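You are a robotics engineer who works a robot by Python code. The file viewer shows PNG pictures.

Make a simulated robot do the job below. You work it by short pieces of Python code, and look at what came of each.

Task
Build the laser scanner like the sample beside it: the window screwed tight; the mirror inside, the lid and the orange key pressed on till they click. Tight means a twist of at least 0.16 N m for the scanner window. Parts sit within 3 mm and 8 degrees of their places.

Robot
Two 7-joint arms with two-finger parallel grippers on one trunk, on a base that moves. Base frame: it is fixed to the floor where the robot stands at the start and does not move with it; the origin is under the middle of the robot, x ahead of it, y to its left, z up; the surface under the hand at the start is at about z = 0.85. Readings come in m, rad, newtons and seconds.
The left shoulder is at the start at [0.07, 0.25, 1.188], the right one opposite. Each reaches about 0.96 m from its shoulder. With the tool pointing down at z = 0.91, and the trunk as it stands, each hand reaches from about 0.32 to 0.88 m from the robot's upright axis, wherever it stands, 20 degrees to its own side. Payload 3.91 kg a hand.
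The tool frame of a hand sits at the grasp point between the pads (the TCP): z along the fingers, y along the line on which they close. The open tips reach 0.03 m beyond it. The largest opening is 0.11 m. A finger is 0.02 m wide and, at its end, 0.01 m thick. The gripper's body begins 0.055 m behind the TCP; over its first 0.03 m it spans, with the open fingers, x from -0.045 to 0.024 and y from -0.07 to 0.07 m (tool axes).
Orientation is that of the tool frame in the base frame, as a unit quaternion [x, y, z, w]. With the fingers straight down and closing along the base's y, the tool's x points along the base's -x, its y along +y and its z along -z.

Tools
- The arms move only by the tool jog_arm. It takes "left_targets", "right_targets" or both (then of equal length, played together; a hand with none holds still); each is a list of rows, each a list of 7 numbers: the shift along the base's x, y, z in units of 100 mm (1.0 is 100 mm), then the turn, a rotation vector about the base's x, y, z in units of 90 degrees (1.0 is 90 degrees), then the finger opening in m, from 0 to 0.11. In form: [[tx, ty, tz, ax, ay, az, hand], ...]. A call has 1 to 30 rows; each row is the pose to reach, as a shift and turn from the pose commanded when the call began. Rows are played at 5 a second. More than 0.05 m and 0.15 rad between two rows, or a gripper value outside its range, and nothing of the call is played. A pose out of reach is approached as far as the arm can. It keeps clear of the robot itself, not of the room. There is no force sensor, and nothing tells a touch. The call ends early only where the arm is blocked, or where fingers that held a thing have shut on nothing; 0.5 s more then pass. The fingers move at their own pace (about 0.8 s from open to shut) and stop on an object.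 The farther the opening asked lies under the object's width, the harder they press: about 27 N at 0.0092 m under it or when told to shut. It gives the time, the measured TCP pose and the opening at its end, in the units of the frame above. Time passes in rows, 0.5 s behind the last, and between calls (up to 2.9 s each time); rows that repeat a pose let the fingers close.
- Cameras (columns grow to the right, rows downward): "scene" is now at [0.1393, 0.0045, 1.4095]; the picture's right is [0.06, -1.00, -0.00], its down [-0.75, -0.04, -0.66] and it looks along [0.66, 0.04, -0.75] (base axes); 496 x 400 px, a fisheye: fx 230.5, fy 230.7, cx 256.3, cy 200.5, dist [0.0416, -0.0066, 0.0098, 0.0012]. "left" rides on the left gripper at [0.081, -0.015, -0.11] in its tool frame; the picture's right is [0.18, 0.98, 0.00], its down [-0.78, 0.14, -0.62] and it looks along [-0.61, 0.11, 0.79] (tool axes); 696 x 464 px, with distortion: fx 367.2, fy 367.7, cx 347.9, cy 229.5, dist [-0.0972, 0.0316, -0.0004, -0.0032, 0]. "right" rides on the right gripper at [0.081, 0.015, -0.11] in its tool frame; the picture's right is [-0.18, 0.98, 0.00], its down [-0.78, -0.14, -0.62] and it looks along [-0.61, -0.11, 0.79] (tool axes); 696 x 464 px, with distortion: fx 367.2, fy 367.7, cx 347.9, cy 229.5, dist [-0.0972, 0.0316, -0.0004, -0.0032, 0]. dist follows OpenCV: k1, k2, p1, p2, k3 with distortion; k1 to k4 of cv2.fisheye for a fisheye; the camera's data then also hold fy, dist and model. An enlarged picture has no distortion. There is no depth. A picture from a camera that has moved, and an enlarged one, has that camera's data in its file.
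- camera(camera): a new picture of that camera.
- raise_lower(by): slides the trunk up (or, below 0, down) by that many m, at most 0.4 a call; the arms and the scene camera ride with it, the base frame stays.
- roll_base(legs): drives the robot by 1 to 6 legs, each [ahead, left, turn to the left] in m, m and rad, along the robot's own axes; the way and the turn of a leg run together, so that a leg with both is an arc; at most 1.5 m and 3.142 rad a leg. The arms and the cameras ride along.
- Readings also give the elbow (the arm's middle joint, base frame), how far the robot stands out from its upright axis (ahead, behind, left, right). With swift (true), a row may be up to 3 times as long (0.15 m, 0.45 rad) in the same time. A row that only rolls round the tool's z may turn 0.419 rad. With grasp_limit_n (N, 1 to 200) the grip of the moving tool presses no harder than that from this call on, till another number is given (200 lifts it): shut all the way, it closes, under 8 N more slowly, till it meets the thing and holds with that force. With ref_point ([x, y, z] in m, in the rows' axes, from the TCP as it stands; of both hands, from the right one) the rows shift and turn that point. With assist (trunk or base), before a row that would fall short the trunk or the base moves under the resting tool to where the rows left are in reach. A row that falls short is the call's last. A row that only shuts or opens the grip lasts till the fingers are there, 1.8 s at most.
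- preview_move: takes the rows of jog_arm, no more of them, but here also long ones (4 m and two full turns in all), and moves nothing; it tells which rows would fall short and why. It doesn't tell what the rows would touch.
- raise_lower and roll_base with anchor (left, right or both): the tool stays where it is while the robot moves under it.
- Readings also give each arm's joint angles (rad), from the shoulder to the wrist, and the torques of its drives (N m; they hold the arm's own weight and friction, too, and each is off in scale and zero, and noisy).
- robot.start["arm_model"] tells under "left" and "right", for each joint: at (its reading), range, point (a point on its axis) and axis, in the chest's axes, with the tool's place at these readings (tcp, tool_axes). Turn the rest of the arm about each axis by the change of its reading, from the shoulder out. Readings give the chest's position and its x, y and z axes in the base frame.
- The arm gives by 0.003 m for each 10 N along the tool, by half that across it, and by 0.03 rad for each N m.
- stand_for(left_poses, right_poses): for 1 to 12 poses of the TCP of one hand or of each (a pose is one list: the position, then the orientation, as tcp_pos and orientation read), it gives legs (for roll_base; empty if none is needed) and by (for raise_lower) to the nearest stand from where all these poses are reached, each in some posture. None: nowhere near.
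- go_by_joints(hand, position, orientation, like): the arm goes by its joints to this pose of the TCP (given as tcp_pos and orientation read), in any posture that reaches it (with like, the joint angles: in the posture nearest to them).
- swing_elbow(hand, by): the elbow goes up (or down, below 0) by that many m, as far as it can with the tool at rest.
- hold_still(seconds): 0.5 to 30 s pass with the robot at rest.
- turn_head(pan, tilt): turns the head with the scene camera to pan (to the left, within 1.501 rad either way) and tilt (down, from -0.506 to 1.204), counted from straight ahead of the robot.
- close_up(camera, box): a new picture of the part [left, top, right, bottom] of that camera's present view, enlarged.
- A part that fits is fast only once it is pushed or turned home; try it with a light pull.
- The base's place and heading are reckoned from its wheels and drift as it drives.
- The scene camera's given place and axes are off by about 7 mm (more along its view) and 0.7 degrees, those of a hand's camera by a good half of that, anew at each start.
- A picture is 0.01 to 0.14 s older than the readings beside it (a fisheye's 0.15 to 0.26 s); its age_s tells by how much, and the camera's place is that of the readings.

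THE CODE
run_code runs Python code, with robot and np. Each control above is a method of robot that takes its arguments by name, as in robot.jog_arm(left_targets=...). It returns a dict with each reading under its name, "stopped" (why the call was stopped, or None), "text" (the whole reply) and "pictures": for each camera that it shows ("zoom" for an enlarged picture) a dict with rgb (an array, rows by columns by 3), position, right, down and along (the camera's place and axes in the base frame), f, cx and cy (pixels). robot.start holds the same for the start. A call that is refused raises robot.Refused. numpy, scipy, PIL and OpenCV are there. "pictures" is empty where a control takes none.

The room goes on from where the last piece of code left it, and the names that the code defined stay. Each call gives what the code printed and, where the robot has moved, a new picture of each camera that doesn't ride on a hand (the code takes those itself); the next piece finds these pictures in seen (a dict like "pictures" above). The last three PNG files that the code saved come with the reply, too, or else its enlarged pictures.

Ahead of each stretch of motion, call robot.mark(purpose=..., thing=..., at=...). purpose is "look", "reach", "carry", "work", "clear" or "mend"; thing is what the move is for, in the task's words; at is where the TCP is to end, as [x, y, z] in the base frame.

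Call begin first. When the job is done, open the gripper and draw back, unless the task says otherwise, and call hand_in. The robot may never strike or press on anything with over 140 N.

Request:
begin()

```text
The code runs in /workdir/runs/start0.
t: 0.0
left_tcp_pos: [0.6615, 0.2326, 1.2059]
left_orientation: [0.0, 1.0, 0.0, -0.001]
left_finger_gap: 0.11
left_joint angles: [1.784, 0.613, -1.349, 1.367, -1.464, 1.937, -2.349]
left_joint torques: [25.67, -2.19, 10.1, -0.24, 0.29, -0.03, 0.17]
left_elbow: [0.4006, 0.464, 1.2631]
right_tcp_pos: [0.451, -0.2184, 1.1305]
right_orientation: [0.0, 1.0, 0.001, -0.001]
right_finger_gap: 0.1099
right_joint angles: [1.44, 0.843, -1.0, 2.155, -1.377, 2.011, -1.812]
right_joint torques: [19.25, 1.54, 7.03, 0.16, 0.08, -0.1, 0.05]
right_elbow: [0.3488, -0.538, 1.1608]
trunk travel left (down, up): [-0.623, 0.317]
robot x, y, heading: [0.0005, 0.0027, -0.001]
stands out: [0.718, 0.29, 0.545, 0.619]
chest position: [0.0056, -0.0004, 1.188]
chest axes: [[1.0, 0.0, -0.0041], [0.0, 1.0, 0.0002], [0.0041, -0.0002, 1.0]]
head pan, tilt: [0.058, 0.848]
at 0 s; pictures: scene
```

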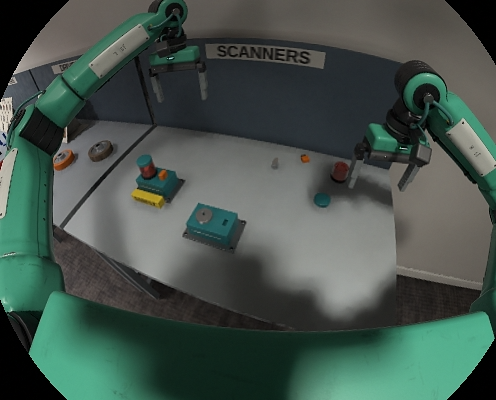

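```python
from PIL import Image
import json
print(robot.start.keys())
print(robot.start["arm_model"])
p=robot.start['pictures']['scene']
print({k:v for k,v in p.items() if k!='rgb'})
def save(p,name):
    Image.fromarray(np.asarray(p['rgb']).astype(np.uint8)).save(name)
Z={}
for n,b in dict(sample=[120,145,200,215],base=[175,190,255,260],parts=[260,135,360,220]).items():
    r=robot.close_up(camera='scene',box=b)
    Z[n]=r['pictures']['zoom']
    print(n,{k:v for k,v in Z[n].items() if k!='rgb'},Z[n]['rgb'].shape)
    save(Z[n],n+'.png')
```

```text
dict_keys(['stopped', 'text', 't', 'left_tcp_pos', 'left_orientation', 'left_finger_gap', 'left_joint angles', 'left_joint torques', 'left_elbow', 'right_tcp_pos', 'right_orientation', 'right_finger_gap', 'right_joint angles', 'right_joint torques', 'right_elbow', 'trunk travel left (down, up)', 'robot x, y, heading', 'stands out', 'chest position', 'chest axes', 'head pan, tilt', 'pictures', 'arm_model'])
{'left': {'at': [1.7832, 0.61331, -1.35001, 1.36694, -1.46398, 1.93749, -2.34852], 'range': [[-1.15192, 2.96706], [-0.40143, 2.56563], [-2.56563, 2.56563], [0.03491, 2.51327], [-2.86234, 2.86234], [-2.00713, 2.00713], [-3.00197, 3.00197]], 'point': [[0.0651, 0.1746, 0.0006], [0.0651, 0.2502, 0.0006], [0.161, 0.3193, 0.0216], [0.3946, 0.4645, 0.0775], [0.4855, 0.4003, 0.1226], [0.6498, 0.233, 0.214], [0.6501, 0.233, 0.159]], 'axis': [[0.0, -1.0, 0.0002], [-0.2148, 0.0002, 0.9767], [-0.7987, -0.5756, -0.1756], [0.3327, -0.1792, -0.9258], [-0.6527, 0.6648, -0.3633], [0.7122, 0.702, 0.005], [-0.0071, 0.0001, 1.0]], 'slides': [False, False, False, False, False, False, False], 'tcp': [0.6511, 0.233, 0.024], 'tool_axes': [[-1.0, -0.0004, -0.0071], [-0.0004, 1.0, -0.0001], [0.0071, -0.0001, -1.0]]}, 'right': {'at': [1.43955, 0.84299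, -1.00007, 2.15601, -1.37637, 2.01027, -1.81078], 'range': [[-1.15192, 2.96706], [-0.40143, 2.56563], [-2.56563, 2.56563], [0.03491, 2.51327], [-2.86234, 2.86234], [-2.00713, 2.00713], [-3.00197, 3.00197]], 'point': [[0.0651, -0.1742, 0.0006], [0.0651, -0.2498, 0.0006], [0.1443, -0.3394, -0.0095], [0.3429, -0.5373, -0.0239], [0.3867, -0.4394, 0.0302], [0.44, -0.2182, 0.1376], [0.4404, -0.2183, 0.0826]], 'axis': [[0.0, -1.0, 0.0002], [-0.1268, -0.0002, -0.9919], [0.6599, -0.7466, -0.0843], [-0.2933, -0.3592, 0.886], [0.2121, 0.8792, 0.4267], [-0.9713, 0.2378, -0.0071], [0.0072, -0.0003, -1.0]], 'slides': [False, False, False, False, False, False, False], 'tcp': [0.4414, -0.2183, -0.0524], 'tool_axes': [[-1.0, 0.0, -0.0072], [0.0, 1.0, -0.0003], [0.0072, -0.0003, -1.0]]}}
{'position': array([0.1393, 0.0045, 1.4095]), 'right': array([ 5.700e-02, -9.984e-01, -4.000e-04]), 'down': array([-0.7521, -0.0427, -0.6577]), 'along': array([ 0.6566,  0.0378, -0.7533]), 'f': 230.5, 'cx': 256.3, 'cy': 200.5, 'fy': 230.7, 'dist': array([ 0.0416, -0.0066,  0.0098,  0.0012]), 'model': 'fisheye', 'age_s': 0.255}
sample {'position': array([0.1393, 0.0045, 1.4095]), 'right': array([ 5.700e-02, -9.984e-01, -4.000e-04]), 'down': array([-0.7521, -0.0427, -0.6577]), 'along': array([ 0.6566,  0.0378, -0.7533]), 'f': 1169.6, 'cx': 786.8, 'cy': 367.0, 'age_s': 0.255} (496, 496, 3)
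base {'position': array([0.1393, 0.0045, 1.4095]), 'right': array([ 5.700e-02, -9.984e-01, -4.000e-04]), 'down': array([-0.7521, -0.0427, -0.6577]), 'along': array([ 0.6566,  0.0378, -0.7533]), 'f': 1348.6, 'cx': 503.7, 'cy': 95.2, 'age_s': 0.255} (496, 496, 3)
parts {'position': array([0.1393, 0.0045, 1.4095]), 'right': array([ 5.700e-02, -9.984e-01, -4.000e-04]), 'down': array([-0.7521, -0.0427, -0.6577]), 'along': array([ 0.6566,  0.0378, -0.7533]), 'f': 1044.2, 'cx': -17.0, 'cy': 362.6, 'age_s': 0.255} (496, 496, 3)
at 0 s; pictures: sample.png, base.png, parts.png
```

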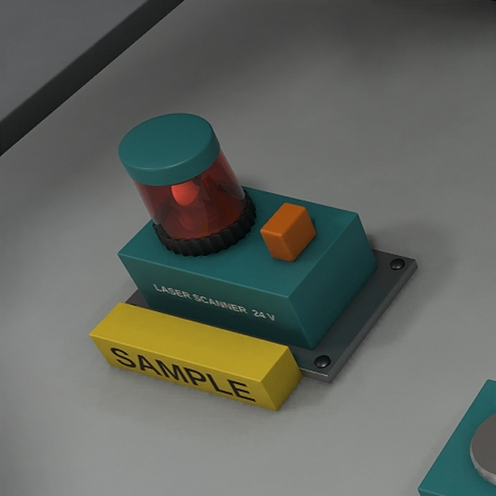

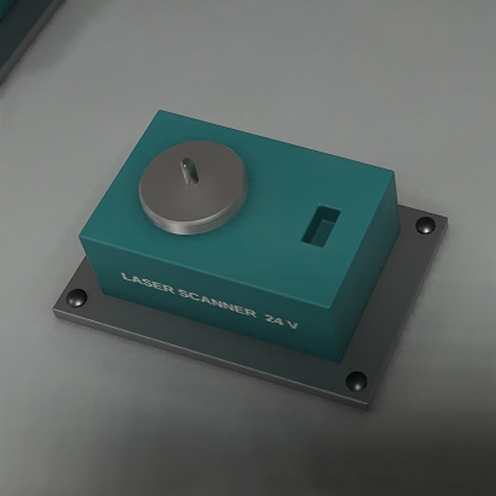

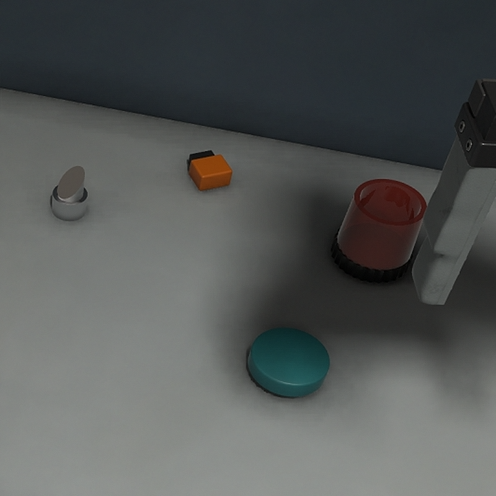

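```python
for n,b in dict(mirror=[262,150,288,176],key=[292,145,318,171],window=[322,155,358,191]).items():
    r=robot.close_up(camera='scene',box=b)
    Z[n]=r['pictures']['zoom']
    print(n,{k:v for k,v in Z[n].items() if k!='rgb'},Z[n]['rgb'].shape)
im=np.concatenate([Z[n]['rgb'] for n in ['mirror','key','window']],1)
Image.fromarray(im).save('a.png')
L0=robot.camera(camera='left')['pictures']['left']; R0=robot.camera(camera='right')['pictures']['right']
save(L0,'l.png');save(R0,'r.png')
print({k:v for k,v in L0.items() if k!='rgb'})
print({k:v for k,v in R0.items() if k!='rgb'})
```

```text
mirror {'position': array([0.1393, 0.0045, 1.4095]), 'right': array([ 5.700e-02, -9.984e-01, -4.000e-04]), 'down': array([-0.7521, -0.0427, -0.6577]), 'along': array([ 0.6566,  0.0378, -0.7533]), 'f': 1850.3, 'cx': 95.0, 'cy': 552.9, 'age_s': 0.255} (496, 496, 3)
key {'position': array([0.1393, 0.0045, 1.4095]), 'right': array([ 5.700e-02, -9.984e-01, -4.000e-04]), 'down': array([-0.7521, -0.0427, -0.6577]), 'along': array([ 0.6566,  0.0378, -0.7533]), 'f': 1850.3, 'cx': -154.4, 'cy': 598.5, 'age_s': 0.255} (496, 496, 3)
window {'position': array([0.1393, 0.0045, 1.4095]), 'right': array([ 5.700e-02, -9.984e-01, -4.000e-04]), 'down': array([-0.7521, -0.0427, -0.6577]), 'along': array([ 0.6566,  0.0378, -0.7533]), 'f': 1850.3, 'cx': -461.0, 'cy': 482.9, 'age_s': 0.255} (496, 496, 3)
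{'position': array([0.5829, 0.2171, 1.3151]), 'right': array([-1.775e-01,  9.841e-01, -5.000e-04]), 'down': array([0.7769, 0.1405, 0.6137]), 'along': array([ 0.604 ,  0.1085, -0.7896]), 'f': 367.2, 'cx': 347.9, 'cy': 229.5, 'fy': 367.7, 'dist': array([-0.0972,  0.0316, -0.0004, -0.0032,  0.    ]), 'model': 'radial', 'age_s': 0.041}
{'position': array([ 0.369 , -0.2042,  1.2426]), 'right': array([ 1.785e-01,  9.839e-01, -6.000e-04]), 'down': array([ 0.7758, -0.1405,  0.6152]), 'along': array([ 0.6052, -0.1103, -0.7884]), 'f': 367.2, 'cx': 347.9, 'cy': 229.5, 'fy': 367.7, 'dist': array([-0.0972,  0.0316, -0.0004, -0.0032,  0.    ]), 'model': 'radial', 'age_s': 0.038}
at 0 s; pictures: a.png, l.png, r.png
```

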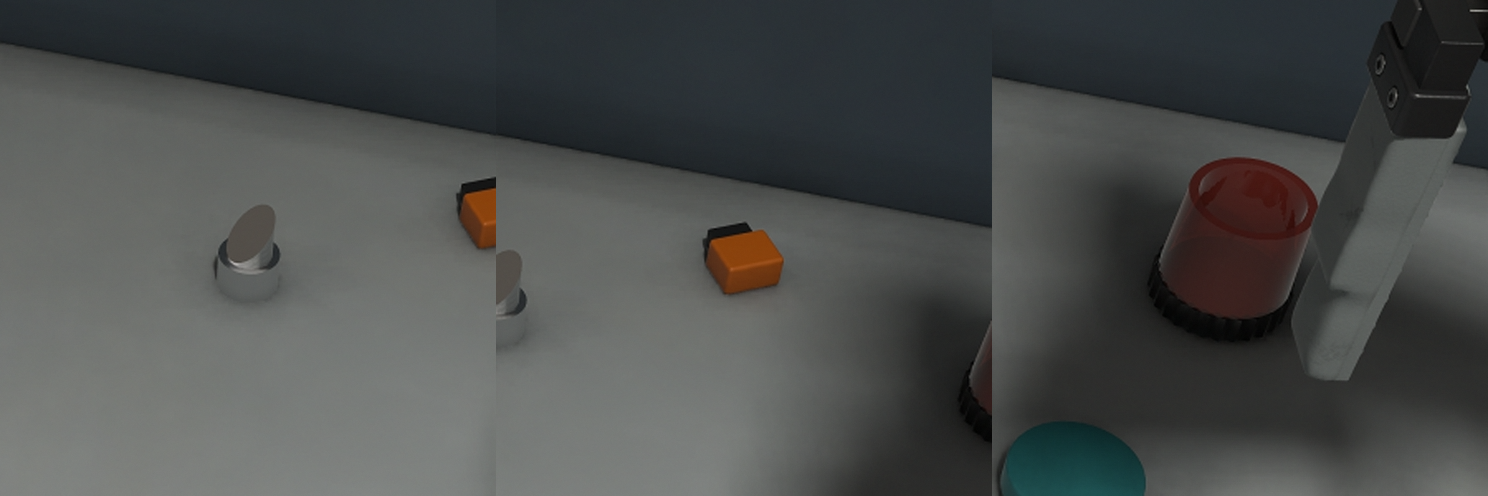

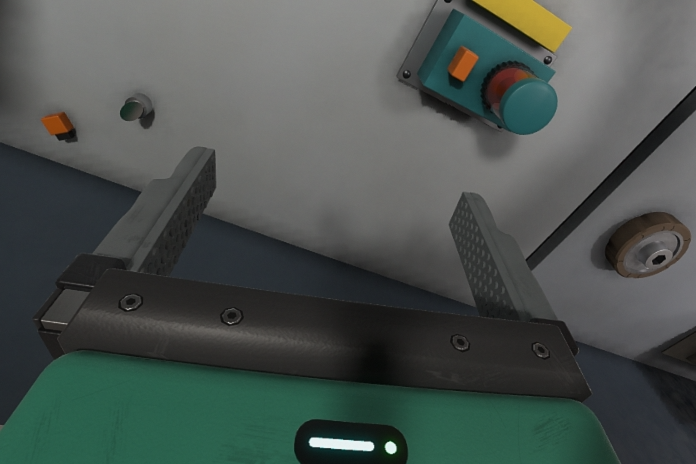

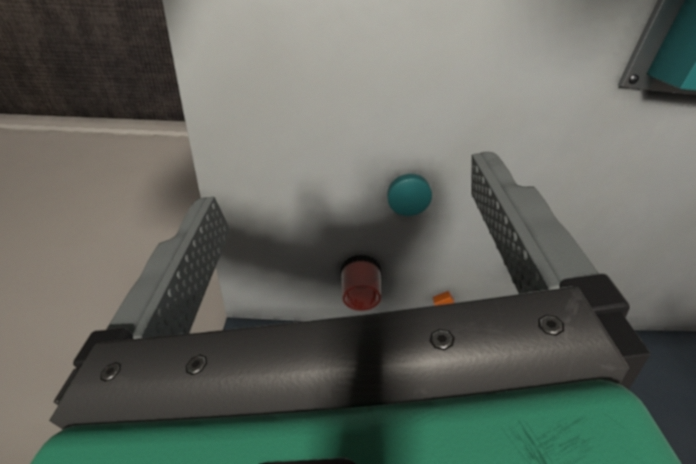

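```python
def zoom(cam,box):
    return robot.close_up(camera=cam,box=[int(round(b)) for b in box])['pictures']['zoom']
def info(p): return {k:v for k,v in p.items() if k!='rgb'}
Z['Lkey']=zoom('left',[20,90,100,160]); Z['Lmir']=zoom('left',[100,75,180,145]); Z['Lsam']=zoom('left',[390,0,590,160])
for n in ['Lkey','Lmir','Lsam']:
    print(info(Z[n]),Z[n]['rgb'].shape); save(Z[n],n+'.png')
```

```text
{'position': array([0.5829, 0.2171, 1.3151]), 'right': array([-1.775e-01,  9.841e-01, -5.000e-04]), 'down': array([0.7769, 0.1405, 0.6137]), 'along': array([ 0.604 ,  0.1085, -0.7896]), 'f': 2216.4, 'cx': 2173.7, 'cy': 894.6, 'age_s': 0.041} (460, 696, 3)
{'position': array([0.5829, 0.2171, 1.3151]), 'right': array([-1.775e-01,  9.841e-01, -5.000e-04]), 'down': array([0.7769, 0.1405, 0.6137]), 'along': array([ 0.604 ,  0.1085, -0.7896]), 'f': 2229.4, 'cx': 1654.8, 'cy': 982.8, 'age_s': 0.041} (460, 696, 3)
{'position': array([0.5829, 0.2171, 1.3151]), 'right': array([-1.775e-01,  9.841e-01, -5.000e-04]), 'down': array([0.7769, 0.1405, 0.6137]), 'along': array([ 0.604 ,  0.1085, -0.7896]), 'f': 959.3, 'cx': -48.3, 'cy': 641.9, 'age_s': 0.041} (460, 696, 3)
at 0 s; pictures: Lkey.png, Lmir.png, Lsam.png
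```

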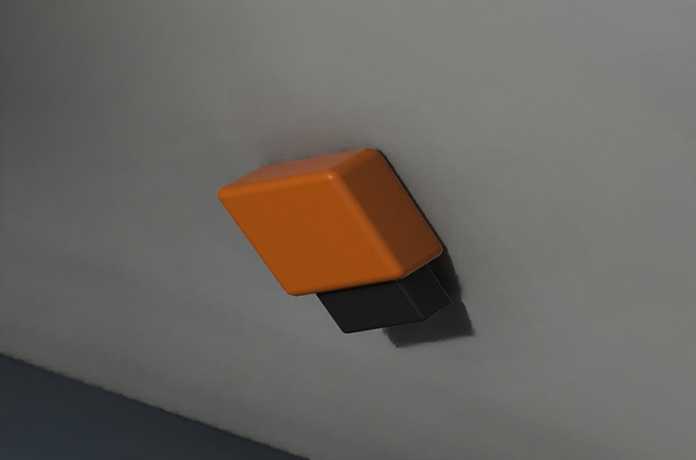

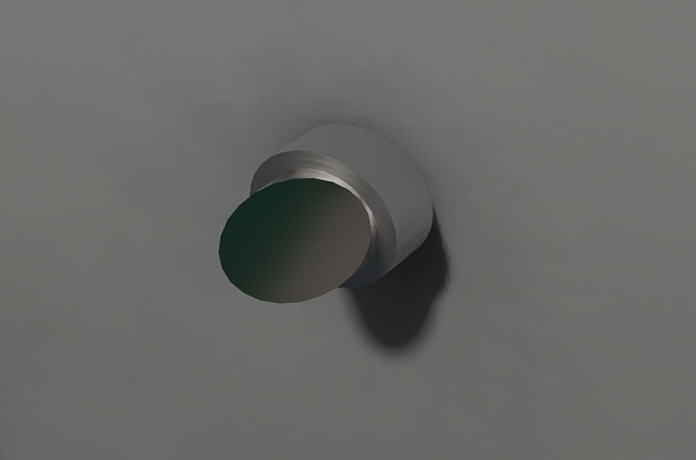

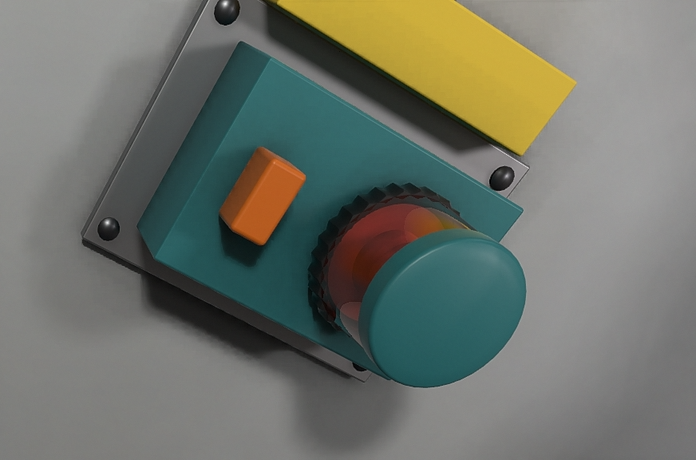

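```python
Z['sam2']=zoom('scene',[130,150,166,186]); Z['pin']=zoom('scene',[190,200,220,230]); Z['slot']=zoom('scene',[208,207,238,237])
Image.fromarray(np.concatenate([Z[n]['rgb'] for n in ['sam2','pin','slot']],1)).save('a.png')
Z['Lsam2']=zoom('left',[470,55,570,135]); save(Z['Lsam2'],'b.png')
Z['Rwin']=zoom('right',[320,245,400,315]); Z['Rlid']=zoom('right',[370,160,450,230]);
Image.fromarray(np.concatenate([Z[n]['rgb'] for n in ['Rwin','Rlid']],1)).save('c.png')
for n in ['sam2','pin','slot','Lsam2','Rwin','Rlid']: print(n,Z[n]['f'],Z[n]['cx'],Z[n]['cy'])
```

```text
sam2 1850.3 1193.2 534.5
pin 1850.3 668.9 127.8
slot 1850.3 519.1 72.2
Lsam2 1917.8 -593.0 961.8
Rwin 2392.9 267.7 -101.2
Rlid 2383.9 -60.0 456.1
at 0 s; pictures: a.png, b.png, c.png
```

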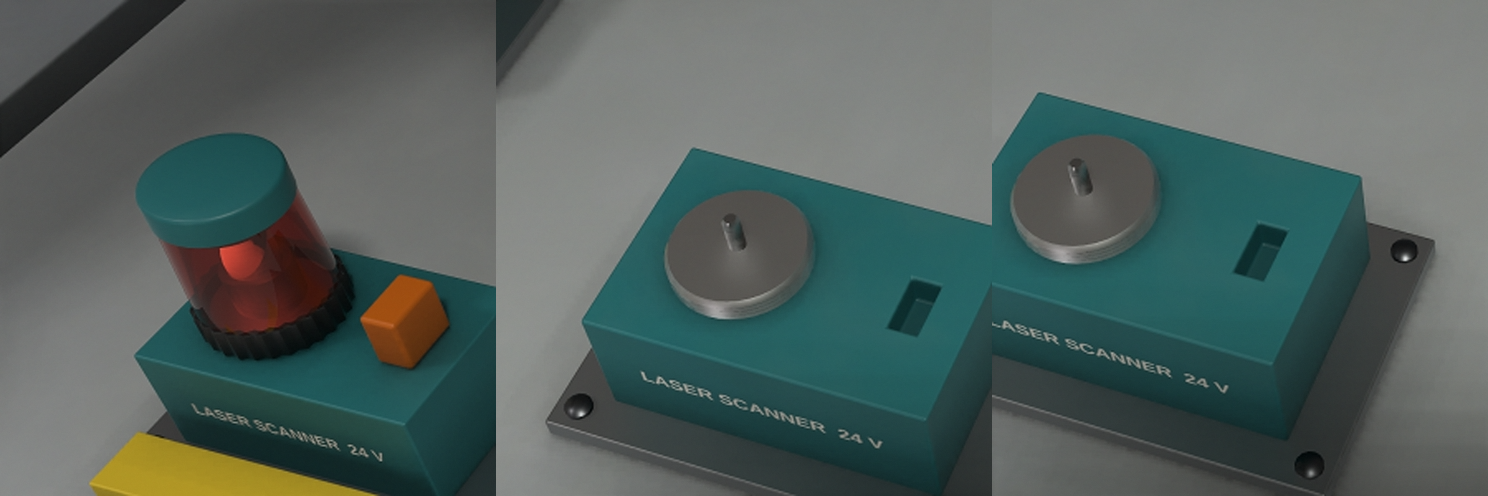

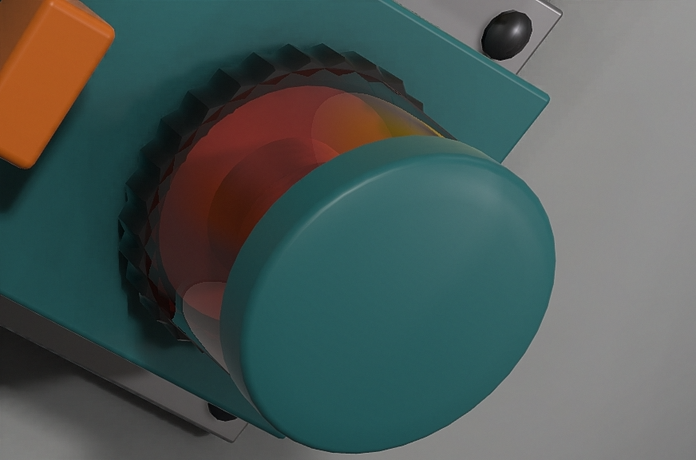

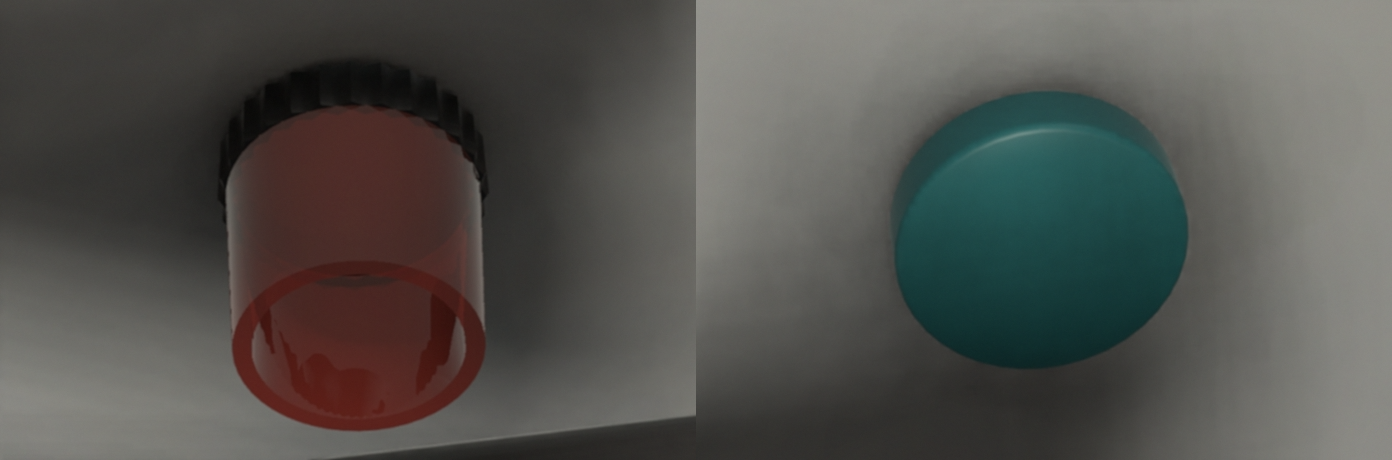

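```python
import cv2
from scipy.spatial.transform import Rotation as Rot
from scipy.optimize import least_squares
np.set_printoptions(precision=4,suppress=True)
def camR(p):
    M=np.stack([p['right'],p['down'],p['along']],1)
    u,s,vt=np.linalg.svd(M); return u@vt
def Kof(p): return np.array([[p['f'],0,p['cx']],[0,p.get('fy',p['f']),p['cy']],[0,0,1.]])
def ray(p,uv):
    uv=np.array(uv,float).reshape(-1,1,2)
    if p.get('model')=='fisheye': n=cv2.fisheye.undistortPoints(uv,Kof(p),np.array(p['dist'])).reshape(2)
    elif p.get('model')=='radial': n=cv2.undistortPoints(uv,Kof(p),np.array(p['dist'])).reshape(2)
    else: n=(uv.reshape(2)-[p['cx'],p['cy']])/p['f']
    d=camR(p)@np.array([n[0],n[1],1]); return np.array(p['position']),d/np.linalg.norm(d)
def proj(p,X):
    X=np.atleast_2d(X); Xc=(X-p['position'])@camR(p)
    if p.get('model')=='fisheye': return cv2.fisheye.projectPoints(Xc.reshape(-1,1,3),np.zeros(3),np.zeros(3),Kof(p),np.array(p['dist']))[0].reshape(-1,2)
    if p.get('model')=='radial': return cv2.projectPoints(Xc.reshape(-1,1,3),np.zeros(3),np.zeros(3),Kof(p),np.array(p['dist']))[0].reshape(-1,2)
    return Xc[:,:2]/Xc[:,2:]*p['f']+[p['cx'],p['cy']]
def onz(p,uv,z):
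    o,d=ray(p,uv); return o+d*(z-o[2])/d[2]
def tri(*obs):
    A=np.zeros((3,3));b=np.zeros(3);rs=[]
    for p,uv in obs:
        o,d=ray(p,uv);M=np.eye(3)-np.outer(d,d);A+=M;b+=M@o;rs.append((o,M))
    X=np.linalg.solve(A,b); return X,[round(float(np.linalg.norm(M@(X-o))),4) for o,M in rs]
print('lid top',tri((Z['parts'],(289,356)),(Z['Rlid'],(1041-696,247))))
print('win top',tri((Z['window'],(1253-992,198)),(Z['Rwin'],(359,346))))
print('mirror face',tri((Z['mirror'],(252,234)),(Z['Lmir'],(295,240))))
print('key corner',tri((Z['key'],(722-496,273)),(Z['Lkey'],(332,174))))
print('sample box corner',tri((Z['sample'],(289,297)),(Z['Lsam'],(272,57))))
print('sample box corner2',tri((Z['sample'],(118,254)),(Z['Lsam'],(523,209))))
print('sample box corner3',tri((Z['sample'],(359,213)),(Z['Lsam'],(155,259))))
print('sample plate corner',tri((Z['sample'],(417,259)),(Z['Lsam'],(82,241))))
print('sample lid',tri((Z['sample'],(169,143)),(Z['Lsam'],(449,312))))
print('base plate bolt',tri((Z['base'],(425,224)),(R0,(634,79))))
for z in [0.90,0.91]:
  print(z,[onz(Z['base'],uv,z) for uv in [(160,110),(394,170),(329,309),(79,237),(193,181),(321,226)]])
```

```text
lid top (array([ 0.6118, -0.174 ,  0.885 ]), [0.0017, 0.0017])
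win top (array([ 0.7251, -0.2505,  0.9273]), [0.0011, 0.0011])
mirror face (array([ 0.7847, -0.0237,  0.8818]), [0.006, 0.006])
key corner (array([ 0.8106, -0.1273,  0.8705]), [0.0044, 0.0044])
sample box corner (array([0.6092, 0.3332, 0.9137]), [0.0052, 0.0052])
sample box corner2 (array([0.6392, 0.4488, 0.9155]), [0.0042, 0.0042])
sample box corner3 (array([0.684 , 0.3133, 0.9142]), [0.0052, 0.0052])
sample plate corner (array([0.695 , 0.2911, 0.8642]), [0.0055, 0.0055])
sample lid (array([0.6653, 0.4013, 0.9822]), [0.005, 0.005])
base plate bolt (array([0.5133, 0.063 , 0.8807]), [0.0025, 0.0025])
0.9 [array([0.564, 0.2  , 0.9  ]), array([0.533 , 0.0797, 0.9   ]), array([0.4542, 0.0998, 0.9   ]), array([0.486 , 0.2199, 0.9   ]), array([0.521 , 0.1744, 0.9   ]), array([0.4984, 0.1098, 0.9   ])]
0.91 [array([0.5556, 0.1962, 0.91  ]), array([0.5253, 0.0783, 0.91  ]), array([0.448 , 0.0979, 0.91  ]), array([0.4792, 0.2157, 0.91  ]), array([0.5135, 0.171 , 0.91  ]), array([0.4914, 0.1078, 0.91  ])]
at 0 s; pictures: none, as the robot has not moved
```

```python
S0=robot.start['pictures']['scene']
def pose(r,h): return np.array(r[h+'_tcp_pos']),Rot.from_quat(r[h+'_orientation'])
def draw(p,pts,col=(255,255,0),im=None,r=3):
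    im=np.ascontiguousarray(p['rgb']).copy() if im is None else im
    for u,v in proj(p,np.array(pts)):
        if abs(u)<5000 and abs(v)<5000: cv2.circle(im,(int(round(u*16)),int(round(v*16))),int(r*16),col,1,cv2.LINE_AA,4)
    return im
Z['Lf1']=zoom('left',[160,135,240,205]); Z['Lf2']=zoom('left',[430,180,510,250])
Z['Rf1']=zoom('right',[165,185,245,255]); Z['Rf2']=zoom('right',[450,140,530,210])
rows=[]
for h,ns in (('left',['Lf1','Lf2']),('right',['Rf1','Rf2'])):
    P,R=pose(robot.start,h)
    pts=[P+R.apply([x,y,z]) for x in(-.01,.01) for y in (-.055,.055,-.065,.065) for z in (0.03,0.02,0.01,0.0)]
    rows.append(np.concatenate([draw(Z[n],pts) for n in ns],1))
Image.fromarray(np.concatenate(rows,0)).save('a.png')
print([onz(Z['parts'],uv,0.855) for uv in [(0,88),(440,168)]])
print(robot.start['text'])
r=robot.camera(camera='left'); print(r.keys()); print(r['text'])
```

```text
[array([0.9565, 0.0358, 0.855 ]), array([ 0.8615, -0.3393,  0.855 ])]
t: 0.0
left_tcp_pos: [0.6615, 0.2326, 1.2059]
left_orientation: [0.0, 1.0, 0.0, -0.001]
left_finger_gap: 0.11
left_joint angles: [1.784, 0.613, -1.349, 1.367, -1.464, 1.937, -2.349]
left_joint torques: [25.67, -2.19, 10.1, -0.24, 0.29, -0.03, 0.17]
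left_elbow: [0.4006, 0.464, 1.2631]
right_tcp_pos: [0.451, -0.2184, 1.1305]
right_orientation: [0.0, 1.0, 0.001, -0.001]
right_finger_gap: 0.1099
right_joint angles: [1.44, 0.843, -1.0, 2.155, -1.377, 2.011, -1.812]
right_joint torques: [19.25, 1.54, 7.03, 0.16, 0.08, -0.1, 0.05]
right_elbow: [0.3488, -0.538, 1.1608]
trunk travel left (down, up): [-0.623, 0.317]
robot x, y, heading: [0.0005, 0.0027, -0.001]
stands out: [0.718, 0.29, 0.545, 0.619]
chest position: [0.0056, -0.0004, 1.188]
chest axes: [[1.0, 0.0, -0.0041], [0.0, 1.0, 0.0002], [0.0041, -0.0002, 1.0]]
head pan, tilt: [0.058, 0.848]
dict_keys(['stopped', 'text', 'taken', 'pictures'])
taken
at 0 s; pictures: a.png
```

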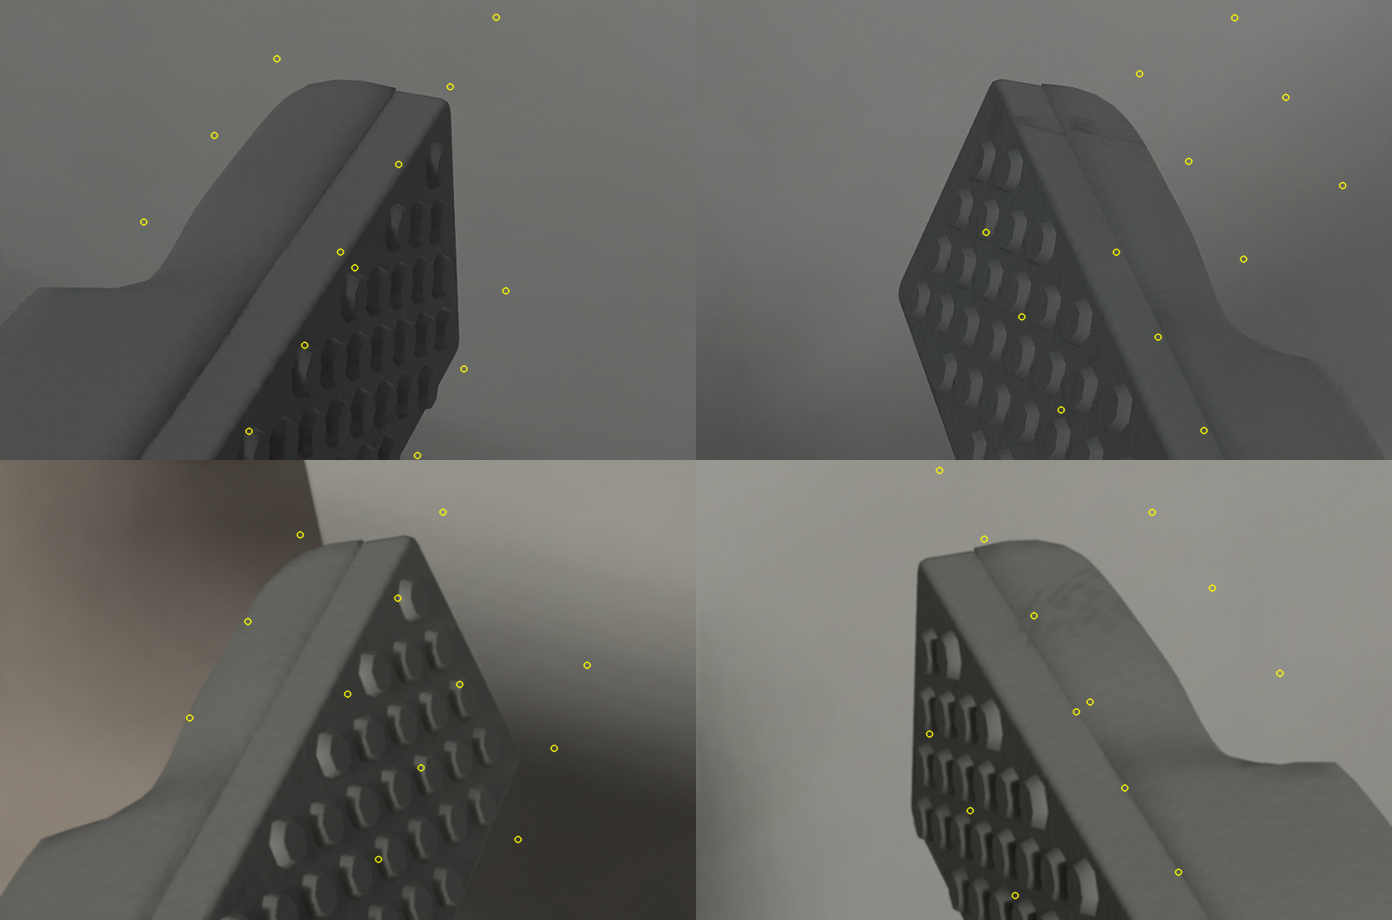

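```python
def montage(ims,nc):
    h=max(i.shape[0] for i in ims); w=max(i.shape[1] for i in ims)
    nr=(len(ims)+nc-1)//nc; M=np.zeros((nr*h,nc*w,3),np.uint8)
    for k,i in enumerate(ims): M[(k//nc)*h:(k//nc)*h+i.shape[0],(k%nc)*w:(k%nc)*w+i.shape[1]]=i
    return M
def show(ims,nc=2,name='a.png'): Image.fromarray(montage([i['rgb'] if isinstance(i,dict) else i for i in ims],nc)).save(name)
def zat(cam,u,v,w=40): return zoom(cam,[u-w,v-w*0.66,u+w,v+w*0.66])
scr={'left':[(131,302),(231,316),(460,343),(541,350)],'right':[(111,371),(196,365),(442,339),(551,325)]}
ims=[]
for h in scr:
    for i,(u,v) in enumerate(scr[h]):
        Z[h+'scr%d'%i]=zat(h,u,v); ims.append(Z[h+'scr%d'%i]['rgb'][80:380,198:498])
show(ims,4)
for h,p in (('left',L0),('right',R0)):
    P,R=pose(robot.start,h); print(h,R.inv().apply(p['position']-P),(R.inv().as_matrix()@camR(p)).T)
```

```text
left [ 0.0788 -0.0155 -0.109 ] [[ 0.1775  0.9841  0.0009]
 [-0.7757  0.1405 -0.6152]
 [-0.6056  0.1085  0.7883]]
right [ 0.0822  0.0144 -0.1119] [[-0.1786  0.9839  0.0022]
 [-0.7746 -0.1392 -0.617 ]
 [-0.6068 -0.1119  0.787 ]]
at 0 s; pictures: a.png
```

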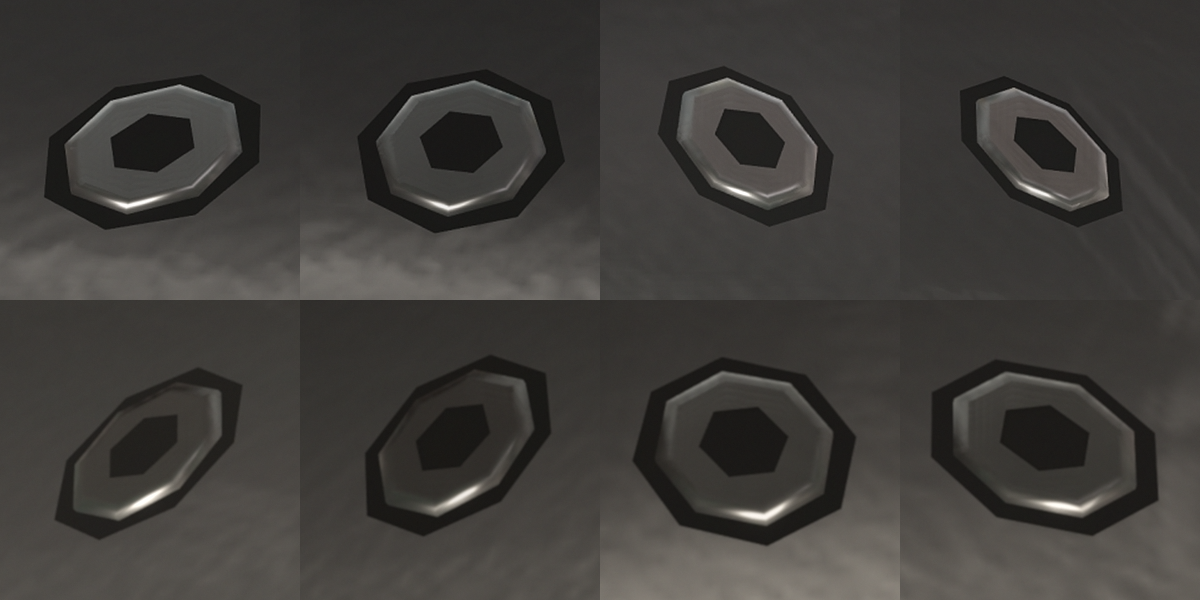

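```python
from scipy import ndimage as ndi
def darkc(p,seed,thr=45):
    g=p['rgb'].astype(float).mean(2); lab,n=ndi.label(g<thr); k=lab[seed[1],seed[0]]
    yy,xx=np.nonzero(lab==k); return (xx.mean(),yy.mean()),len(xx)
gobs={'left':[],'right':[]}
for h in scr:
    for i in range(4):
        c,n=darkc(Z[h+'scr%d'%i],(348,224),42); print(h,i,c,n); gobs[h].append((Z[h+'scr%d'%i],c,('s',i)))
gobs['left']+=[(Z['Lf1'],(450,99),('f',1,-1,.11)),(Z['Lf1'],(459,347),('f',-1,-1,.11)),(Z['Lf2'],(299,78),('f',1,1,.11)),(Z['Lf2'],(200,293),('f',-1,1,.11))]
gobs['right']+=[(Z['Rf1'],(413,74),('f',1,-1,.11)),(Z['Rf1'],(521,297),('f',-1,-1,.11)),(Z['Rf2'],(223,99),('f',1,1,.11)),(Z['Rf2'],(215,348),('f',-1,1,.11))]
NOM={}
for h,p in (('left',L0),('right',R0)):
    P,R=pose(robot.start,h); NOM[h]=(R.inv().apply(p['position']-P),R.inv().as_matrix()@camR(p))
def gpt(tag,g):
    if tag[0]=='s': return np.array([g[0],[-g[3],-g[2],g[2],g[3]][tag[1]],g[1]])
    return np.array([tag[1]*g[4],tag[2]*(tag[3]/2+g[6]),g[5]])
def ncoord(p,uv):
    o,d=ray(p,uv); c=camR(p).T@d; return c
def gres(cal,g):
    out=[]
    for h in gobs:
        t=NOM[h][0]+cal[h][:3]; Rc=Rot.from_rotvec(cal[h][3:]).as_matrix()@NOM[h][1]
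        for p,uv,tag in gobs[h]:
            v=Rc.T@(gpt(tag,g)-t); v/=np.linalg.norm(v)
            out+=list((v-ncoord(p,uv))/(0.0003 if tag[0]=='s' else 0.0008))
        out+=list(cal[h][:3]/0.004)+list(cal[h][3:]/0.007)
    out+=[(g[4]-.01)/.0005,(g[5]-.03)/.0005,g[6]/.0005]
    return out
def f(x): return np.array(gres({'left':x[:6],'right':x[6:12]},x[12:]))
s=least_squares(f,np.r_[np.zeros(12),0.012,-0.06,0.028,0.052,.01,.03,0],x_scale=0.001)
print(s.cost,s.x[:6]*1000,s.x[6:12]*1000,s.x[12:]*1000); print(np.sqrt(np.diag(np.linalg.inv(s.jac.T@s.jac)))*1000); print(s.fun.round(1))
CAL={'left':s.x[:6],'right':s.x[6:12]}; G=s.x[12:]
```

```text
left 0 (np.float64(349.8869662294167), np.float64(222.60061401060563)) 3583
left 1 (np.float64(358.7252867285636), np.float64(221.7637902785363)) 3662
left 2 (np.float64(347.4758620689655), np.float64(218.16370235934664)) 2755
left 3 (np.float64(342.7349557522124), np.float64(224.26637168141593)) 2260
right 0 (np.float64(341.12795347146493), np.float64(225.735368956743)) 2751
right 1 (np.float64(350.2313495389774), np.float64(217.01257334450963)) 3579
right 2 (np.float64(341.27284826974267), np.float64(221.36601597160603)) 4508
right 3 (np.float64(342.2753556677375), np.float64(217.638825149151)) 4358
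10.965577509243147 [  7.3088   2.8495  -1.7474   0.6221  -0.5193 -10.2597] [ 0.9319  3.8119  7.7952 -0.6396  3.475   5.5135] [ 23.054  -63.0577  24.8949  45.3548   9.5453  29.9055   0.0953]
[0.935  0.1815 1.2596 0.6599 4.5219 0.8551 0.8981 0.2393 1.2098 0.7264
 4.5203 0.9715 0.5787 0.9088 0.2458 0.4443 0.0962 0.4936 0.4396]
[ 0.1 -0.2  0.1 -0.1  0.1 -0.1  0.1 -0.  -0.   0.   0.1 -0.  -0.2  0.5
  0.  -0.   0.1 -0.  -0.5 -0.   0.1  0.5 -0.6 -0.1  1.8  0.7 -0.4  0.1
 -0.1 -1.5  0.3  0.4  0.1 -0.2 -0.  -0.1 -0.3 -0.   0.1  0.2 -0.3 -0.
 -0.1 -0.3 -0.1 -0.2 -1.4 -0.1 -0.3 -0.5 -0.   0.5  2.1  0.1  0.2  1.
  1.9 -0.1  0.5  0.8 -0.9 -0.2  0.2]
at 0 s; pictures: none, as the robot has not moved
```

```python
def up(p,box,k=4,gain=1.0):
    im=np.clip(p['rgb'][box[1]:box[3],box[0]:box[2]].astype(float)*gain,0,255).astype(np.uint8)
    q=dict(p); q['rgb']=cv2.resize(im,None,fx=k,fy=k,interpolation=cv2.INTER_CUBIC)
    q['f']=p['f']*k; q['cx']=(p['cx']-box[0]+.5)*k-.5; q['cy']=(p['cy']-box[1]+.5)*k-.5
    if 'fy' in p: q['fy']=p['fy']*k
    return q
Z['sam3']=up(Z['sam2'],[160,200,340,380],4,1.8); Z['mir3']=up(Z['mirror'],[160,160,340,340],4,1.4)
show([Z['sam3'],Z['mir3']])
Z['pin3']=up(Z['pin'],[150,160,330,340],4,1.5); Z['key3']=up(Z['key'],[160,170,340,350],4,1.5)
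show([Z['pin3'],Z['key3']],name='b.png')
Z['Rbase']=zoom('right',[600,40,696,110]); Z['lid']=zoom('scene',[309,187,335,213])
show([Z['Rbase'],Z['lid']],name='c.png')
```

```text
at 0 s; pictures: a.png, b.png, c.png
```

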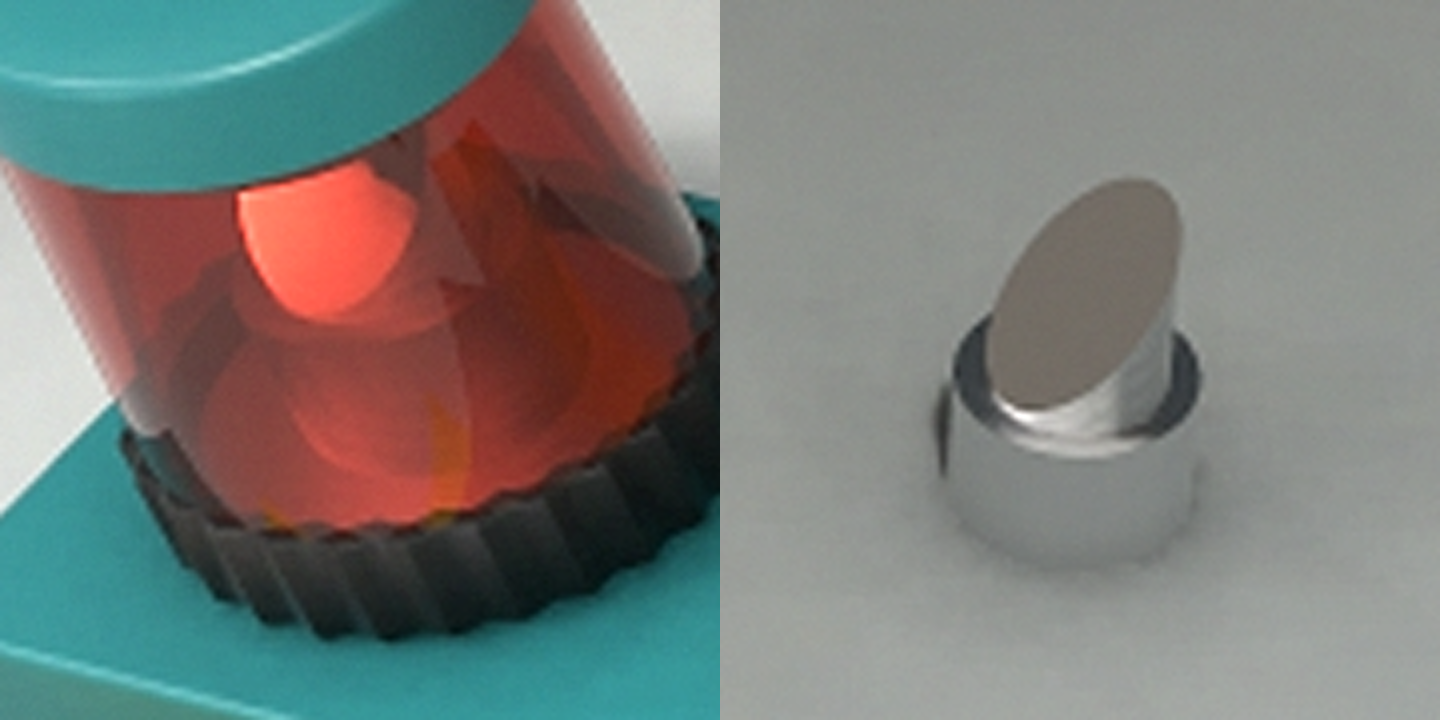

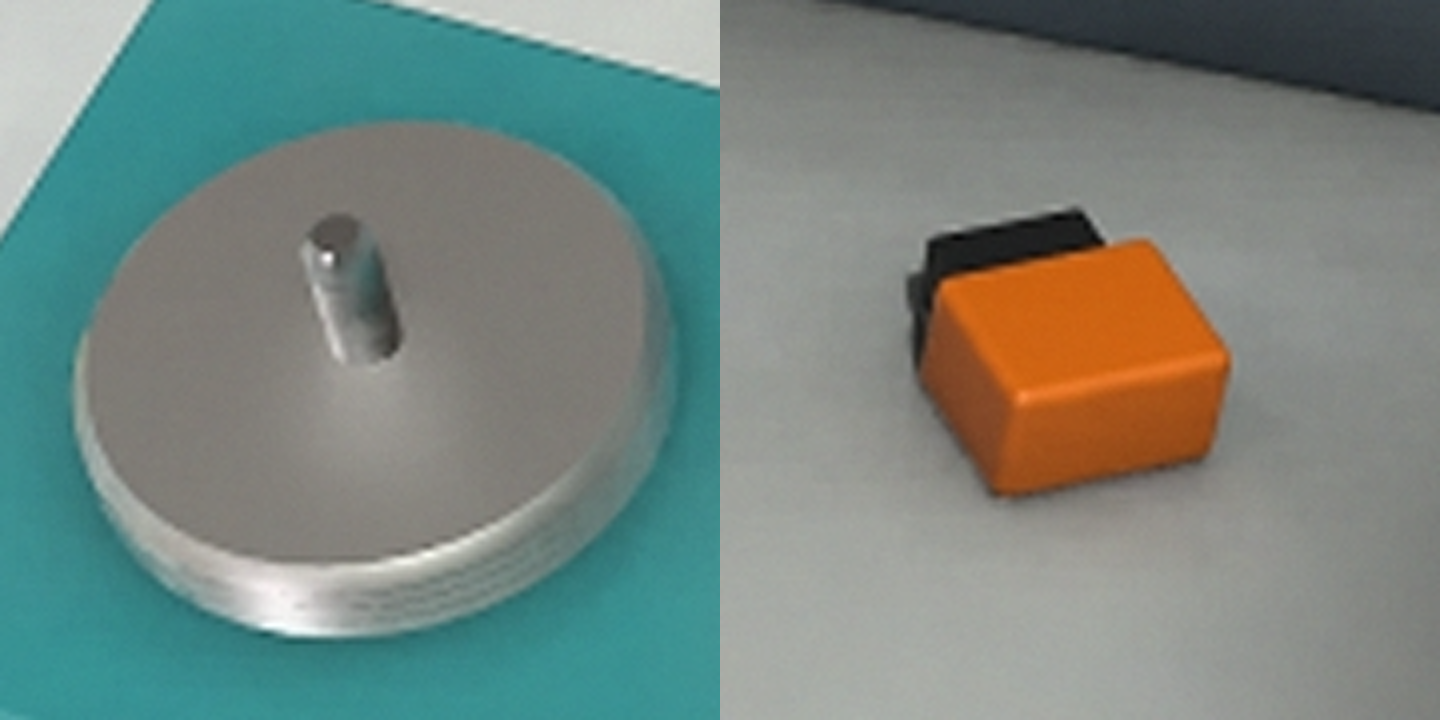

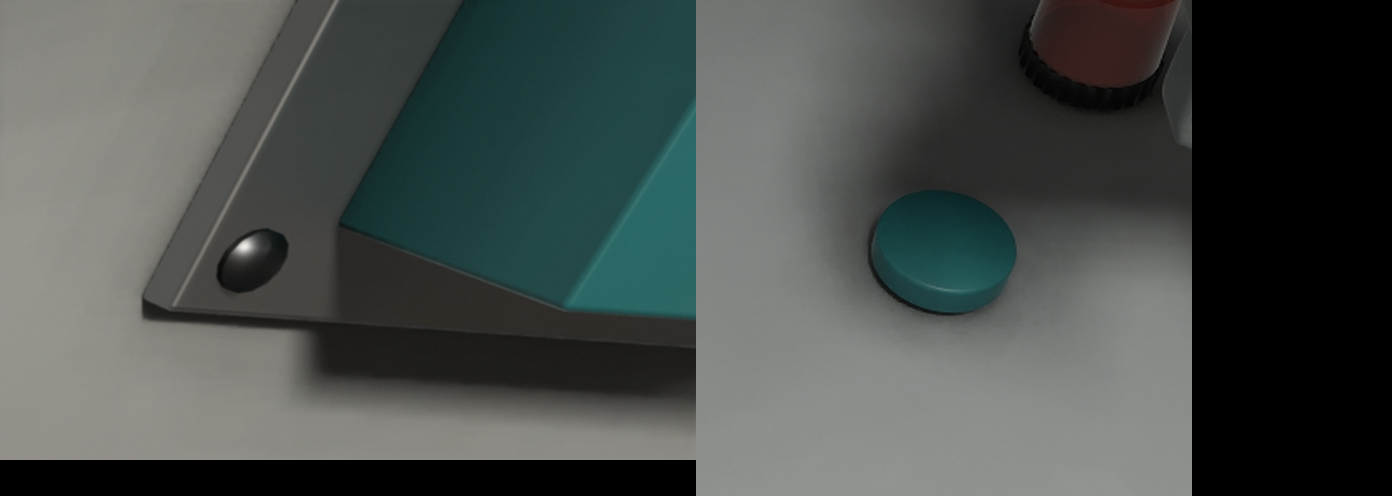

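```python
for n,p in Z.items():
    p['cam']='scene' if np.allclose(p['position'],S0['position']) else ('left' if np.allclose(p['position'],L0['position']) else 'right')
S0['cam']='scene';L0['cam']='left';R0['cam']='right'
def zoom(cam,box):
    W,H=(496,400) if cam=='scene' else (696,464)
    b=[int(round(b)) for b in box]; b=[max(0,b[0]),max(0,b[1]),min(W,b[2]),min(H,b[3])]
    p=robot.close_up(camera=cam,box=b)['pictures']['zoom']; p['cam']=cam; return p
def snap(cam):
    p=robot.camera(camera=cam)['pictures'][cam]; p['cam']=cam; return p
CAL['scene']=np.zeros(6)
def toolof(p):
    h=p['cam']; Rt=camR(p)@NOM[h][1].T; return p['position']-Rt@NOM[h][0],Rt
def truecam(p,cal=None):
    cal=cal or CAL; h=p['cam']; c=cal[h]
    if h=='scene':
        Rc=camR(p); return p['position']+Rc@c[:3],Rc@Rot.from_rotvec(c[3:]).as_matrix()
    P,Rt=toolof(p)
    return P+Rt@(NOM[h][0]+c[:3]),Rt@Rot.from_rotvec(c[3:]).as_matrix()@NOM[h][1]
def C(p,cal=None):
    t,Rc=truecam(p,cal); q=dict(p); q['position']=t; q['right'],q['down'],q['along']=Rc.T; return q
OBS=[]
def ob(name,p,uv,s=1.5): OBS.append((name,p,uv,ncoord(p,uv),max(s/p['f'],0.0006)))
ob('lid',Z['lid'],(946-696,241),2.5); ob('lid',Z['Rlid'],(1041-696,247),3)
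ob('win',Z['window'],(1253-992,198)); ob('win',Z['Rwin'],(359,346))
ob('mirf',Z['mir3'],(1086-720,292),4); ob('mirf',Z['Lmir'],(295,240))
ob('k1',Z['key3'],(1019-720,397),5); ob('k1',Z['Lkey'],(331,175),3)
ob('k2',Z['key3'],(1079-720,207),5); ob('k2',Z['Lkey'],(345,334),2)
ob('k3',Z['key3'],(927-720,238),5); ob('k3',Z['Lkey'],(424,320),2)
ob('s1',Z['sample'],(289,297)); ob('s1',Z['Lsam'],(272,57))
ob('s2',Z['sample'],(118,254)); ob('s2',Z['Lsam'],(523,209))
ob('s3',Z['sample'],(359,213)); ob('s3',Z['Lsam'],(155,259))
ob('s4',Z['sample'],(417,259)); ob('s4',Z['Lsam'],(83,238))
ob('s5',Z['sample'],(398,265)); ob('s5',Z['Lsam'],(108,229))
ob('s6',Z['sample'],(322,362)); ob('s6',Z['Lsam'],(226,11))
ob('b_bolt_fr',Z['slot'],(1404-992,250)); ob('b_bolt_fr',Z['Rbase'],(253,260),3)
ob('b_pl_fr',Z['slot'],(1435-992,240)); ob('b_pl_fr',Z['Rbase'],(171,309),3)
ob('b_fr',Z['slot'],(1361-992,177)); ob('b_fr',Z['Rbase'],(565,309),3)
PTS={}
def BA(verbose=True,extra=None):
    global CAL,G
    names=sorted({o[0] for o in OBS}); names=[n for n in names if sum(o[0]==n for o in OBS)>1]
    X0=np.array([tri(*[(C(o[1]),o[2]) for o in OBS if o[0]==n])[0] for n in names])
    ob_=[o for o in OBS if o[0] in names]
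    def f(x):
        cal={'left':x[:6],'right':x[6:12],'scene':x[12:18]}; g=x[18:25]; X=dict(zip(names,x[25:].reshape(-1,3)))
        out=[];cache={}
        for n,p,uv,c,s in ob_:
            k=(p['cam'],)+tuple(p['position'])
            if k not in cache: cache[k]=truecam(p,cal)
            t,Rc=cache[k]; v=Rc.T@(X[n]-t); d=np.linalg.norm(v); out+=list((v/d-c)/np.hypot(s,0.0002/d))
        out+=gres(cal,g)+list(x[12:15]/[.005,.005,.009])+list(x[15:18]/0.012)
        if extra: out+=extra(X)
        return np.array(out)
    s=least_squares(f,np.r_[CAL['left'],CAL['right'],CAL['scene'],G,X0.ravel()],x_scale=0.001)
    x=s.x; CAL={'left':x[:6],'right':x[6:12],'scene':x[12:18]}; G=x[18:25]
    sd=np.sqrt(np.diag(np.linalg.inv(s.jac.T@s.jac)))*1000
    PTS.update(zip(names,x[25:].reshape(-1,3)))
    print('cost',round(s.cost,1),'n',len(ob_))
    for i,k in enumerate(CAL): print(k,(CAL[k]*1000).round(1),sd[6*i:6*i+6].round(1))
    print('G',G*1000)
    if verbose:
        rr=np.linalg.norm(s.fun[:3*len(ob_)].reshape(-1,3),axis=1)
        for i,n in enumerate(names): print(n,PTS[n],sd[25+3*i:28+3*i].round(1),[round(float(r),1) for r,o in zip(rr,ob_) if o[0]==n])
def extra(X): return [(X['s1'][2]-X['s2'][2])/.0003,(X['s1'][2]-X['s3'][2])/.0003,(X['s1'][2]-X['b_fr'][2])/.0005,(X['s5'][2]-X['s6'][2])/.0003,(X['s5'][2]-X['b_bolt_fr'][2])/.0005]
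BA(); BA(extra=extra)
```

```text
cost 14.3 n 30
left [  7.4   2.9  -1.5   0.6  -1.5 -10.2] [0.9 0.2 1.2 0.7 4.4 0.9]
right [ 1.   3.8  8.  -0.7  2.4  5.5] [0.9 0.2 1.2 0.7 4.4 1. ]
scene [ -3.9   3.6 -10.2 -11.   -9.7  -0.9] [3.9 3.9 2.3 5.6 4.6 2.8]
G [ 23.1358 -62.9535  24.8683  45.3067   9.5414  29.899    0.0421]
b_bolt_fr [0.5173 0.0761 0.8563] [1.7 1.4 2.7] [0.2, 0.3]
b_fr [0.5138 0.0883 0.9046] [1.6 1.5 2.5] [0.3, 0.3]
b_pl_fr [0.5233 0.0653 0.8554] [1.8 1.3 2.7] [0.1, 0.1]
k1 [ 0.8086 -0.1241  0.8639] [2.3 1.4 2.5] [0.1, 0.2]
k2 [ 0.8473 -0.1343  0.8614] [2.2 1.5 2.5] [0.0, 0.0]
k3 [ 0.8403 -0.116   0.8617] [2.2 1.4 2.5] [0.3, 0.3]
lid [ 0.6169 -0.1711  0.8636] [3.3 0.6 4.5] [0.2, 0.1]
mirf [ 0.7792 -0.0165  0.8776] [1.8 0.9 2.1] [0.3, 0.2]
s1 [0.5999 0.3434 0.9073] [1.6 1.  2.7] [0.4, 0.3]
s2 [0.6303 0.4625 0.9075] [1.7 1.9 3.3] [0.2, 0.2]
s3 [0.6767 0.324  0.9069] [1.8 1.  3. ] [0.4, 0.3]
s4 [0.6862 0.3012 0.8575] [2.1 1.  3.3] [0.6, 0.4]
s5 [0.6802 0.3117 0.8574] [2.  1.  3.3] [0.2, 0.2]
s6 [0.5912 0.3345 0.8581] [1.8 1.  2.9] [0.7, 0.5]
win [ 0.738  -0.2507  0.9037] [5.4 1.  4.7] [0.2, 0.1]
cost 14.7 n 30
left [  7.5   2.9  -1.4   0.7  -2.6 -10.1] [0.9 0.2 1.2 0.6 4.1 0.8]
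right [ 1.2  3.8  8.1 -0.8  1.3  5.3] [0.9 0.2 1.2 0.7 4.2 0.9]
scene [ -3.    2.8 -10.2 -11.8 -10.4  -2.5] [3.7 3.6 2.3 5.2 4.6 1.9]
G [ 23.2937 -62.9742  24.847   45.2695   9.5478  29.9015   0.0461]
b_bolt_fr [0.5171 0.0755 0.8571] [1.6 1.  2.1] [0.1, 0.1]
b_fr [0.5133 0.0875 0.9059] [1.5 1.1 2. ] [0.5, 0.5]
b_pl_fr [0.5231 0.0648 0.8563] [1.7 1.1 2.4] [0.2, 0.3]
k1 [ 0.8089 -0.1242  0.8642] [2.2 1.3 2.4] [0.1, 0.2]
k2 [ 0.8476 -0.1343  0.8616] [2.2 1.5 2.5] [0.1, 0.1]
k3 [ 0.8406 -0.116   0.8619] [2.1 1.4 2.5] [0.4, 0.3]
lid [ 0.6163 -0.1711  0.8651] [3.1 0.6 4. ] [0.3, 0.1]
mirf [ 0.7796 -0.0166  0.8776] [1.7 0.8 2.1] [0.3, 0.2]
s1 [0.6004 0.3437 0.906 ] [1.4 0.9 2. ] [0.6, 0.4]
s2 [0.6309 0.4633 0.906 ] [1.5 1.2 2. ] [0.3, 0.1]
s3 [0.6772 0.3242 0.906 ] [1.5 0.8 2. ] [0.4, 0.3]
s4 [0.6868 0.3013 0.8566] [1.9 1.  3. ] [0.6, 0.4]
s5 [0.6805 0.3117 0.8571] [1.7 0.8 2.1] [0.3, 0.2]
s6 [0.5916 0.3347 0.8571] [1.6 0.9 2.1] [0.6, 0.4]
win [ 0.7377 -0.2506  0.9044] [5.3 1.  4.5] [0.5, 0.2]
at 0 s; pictures: none, as the robot has not moved
```

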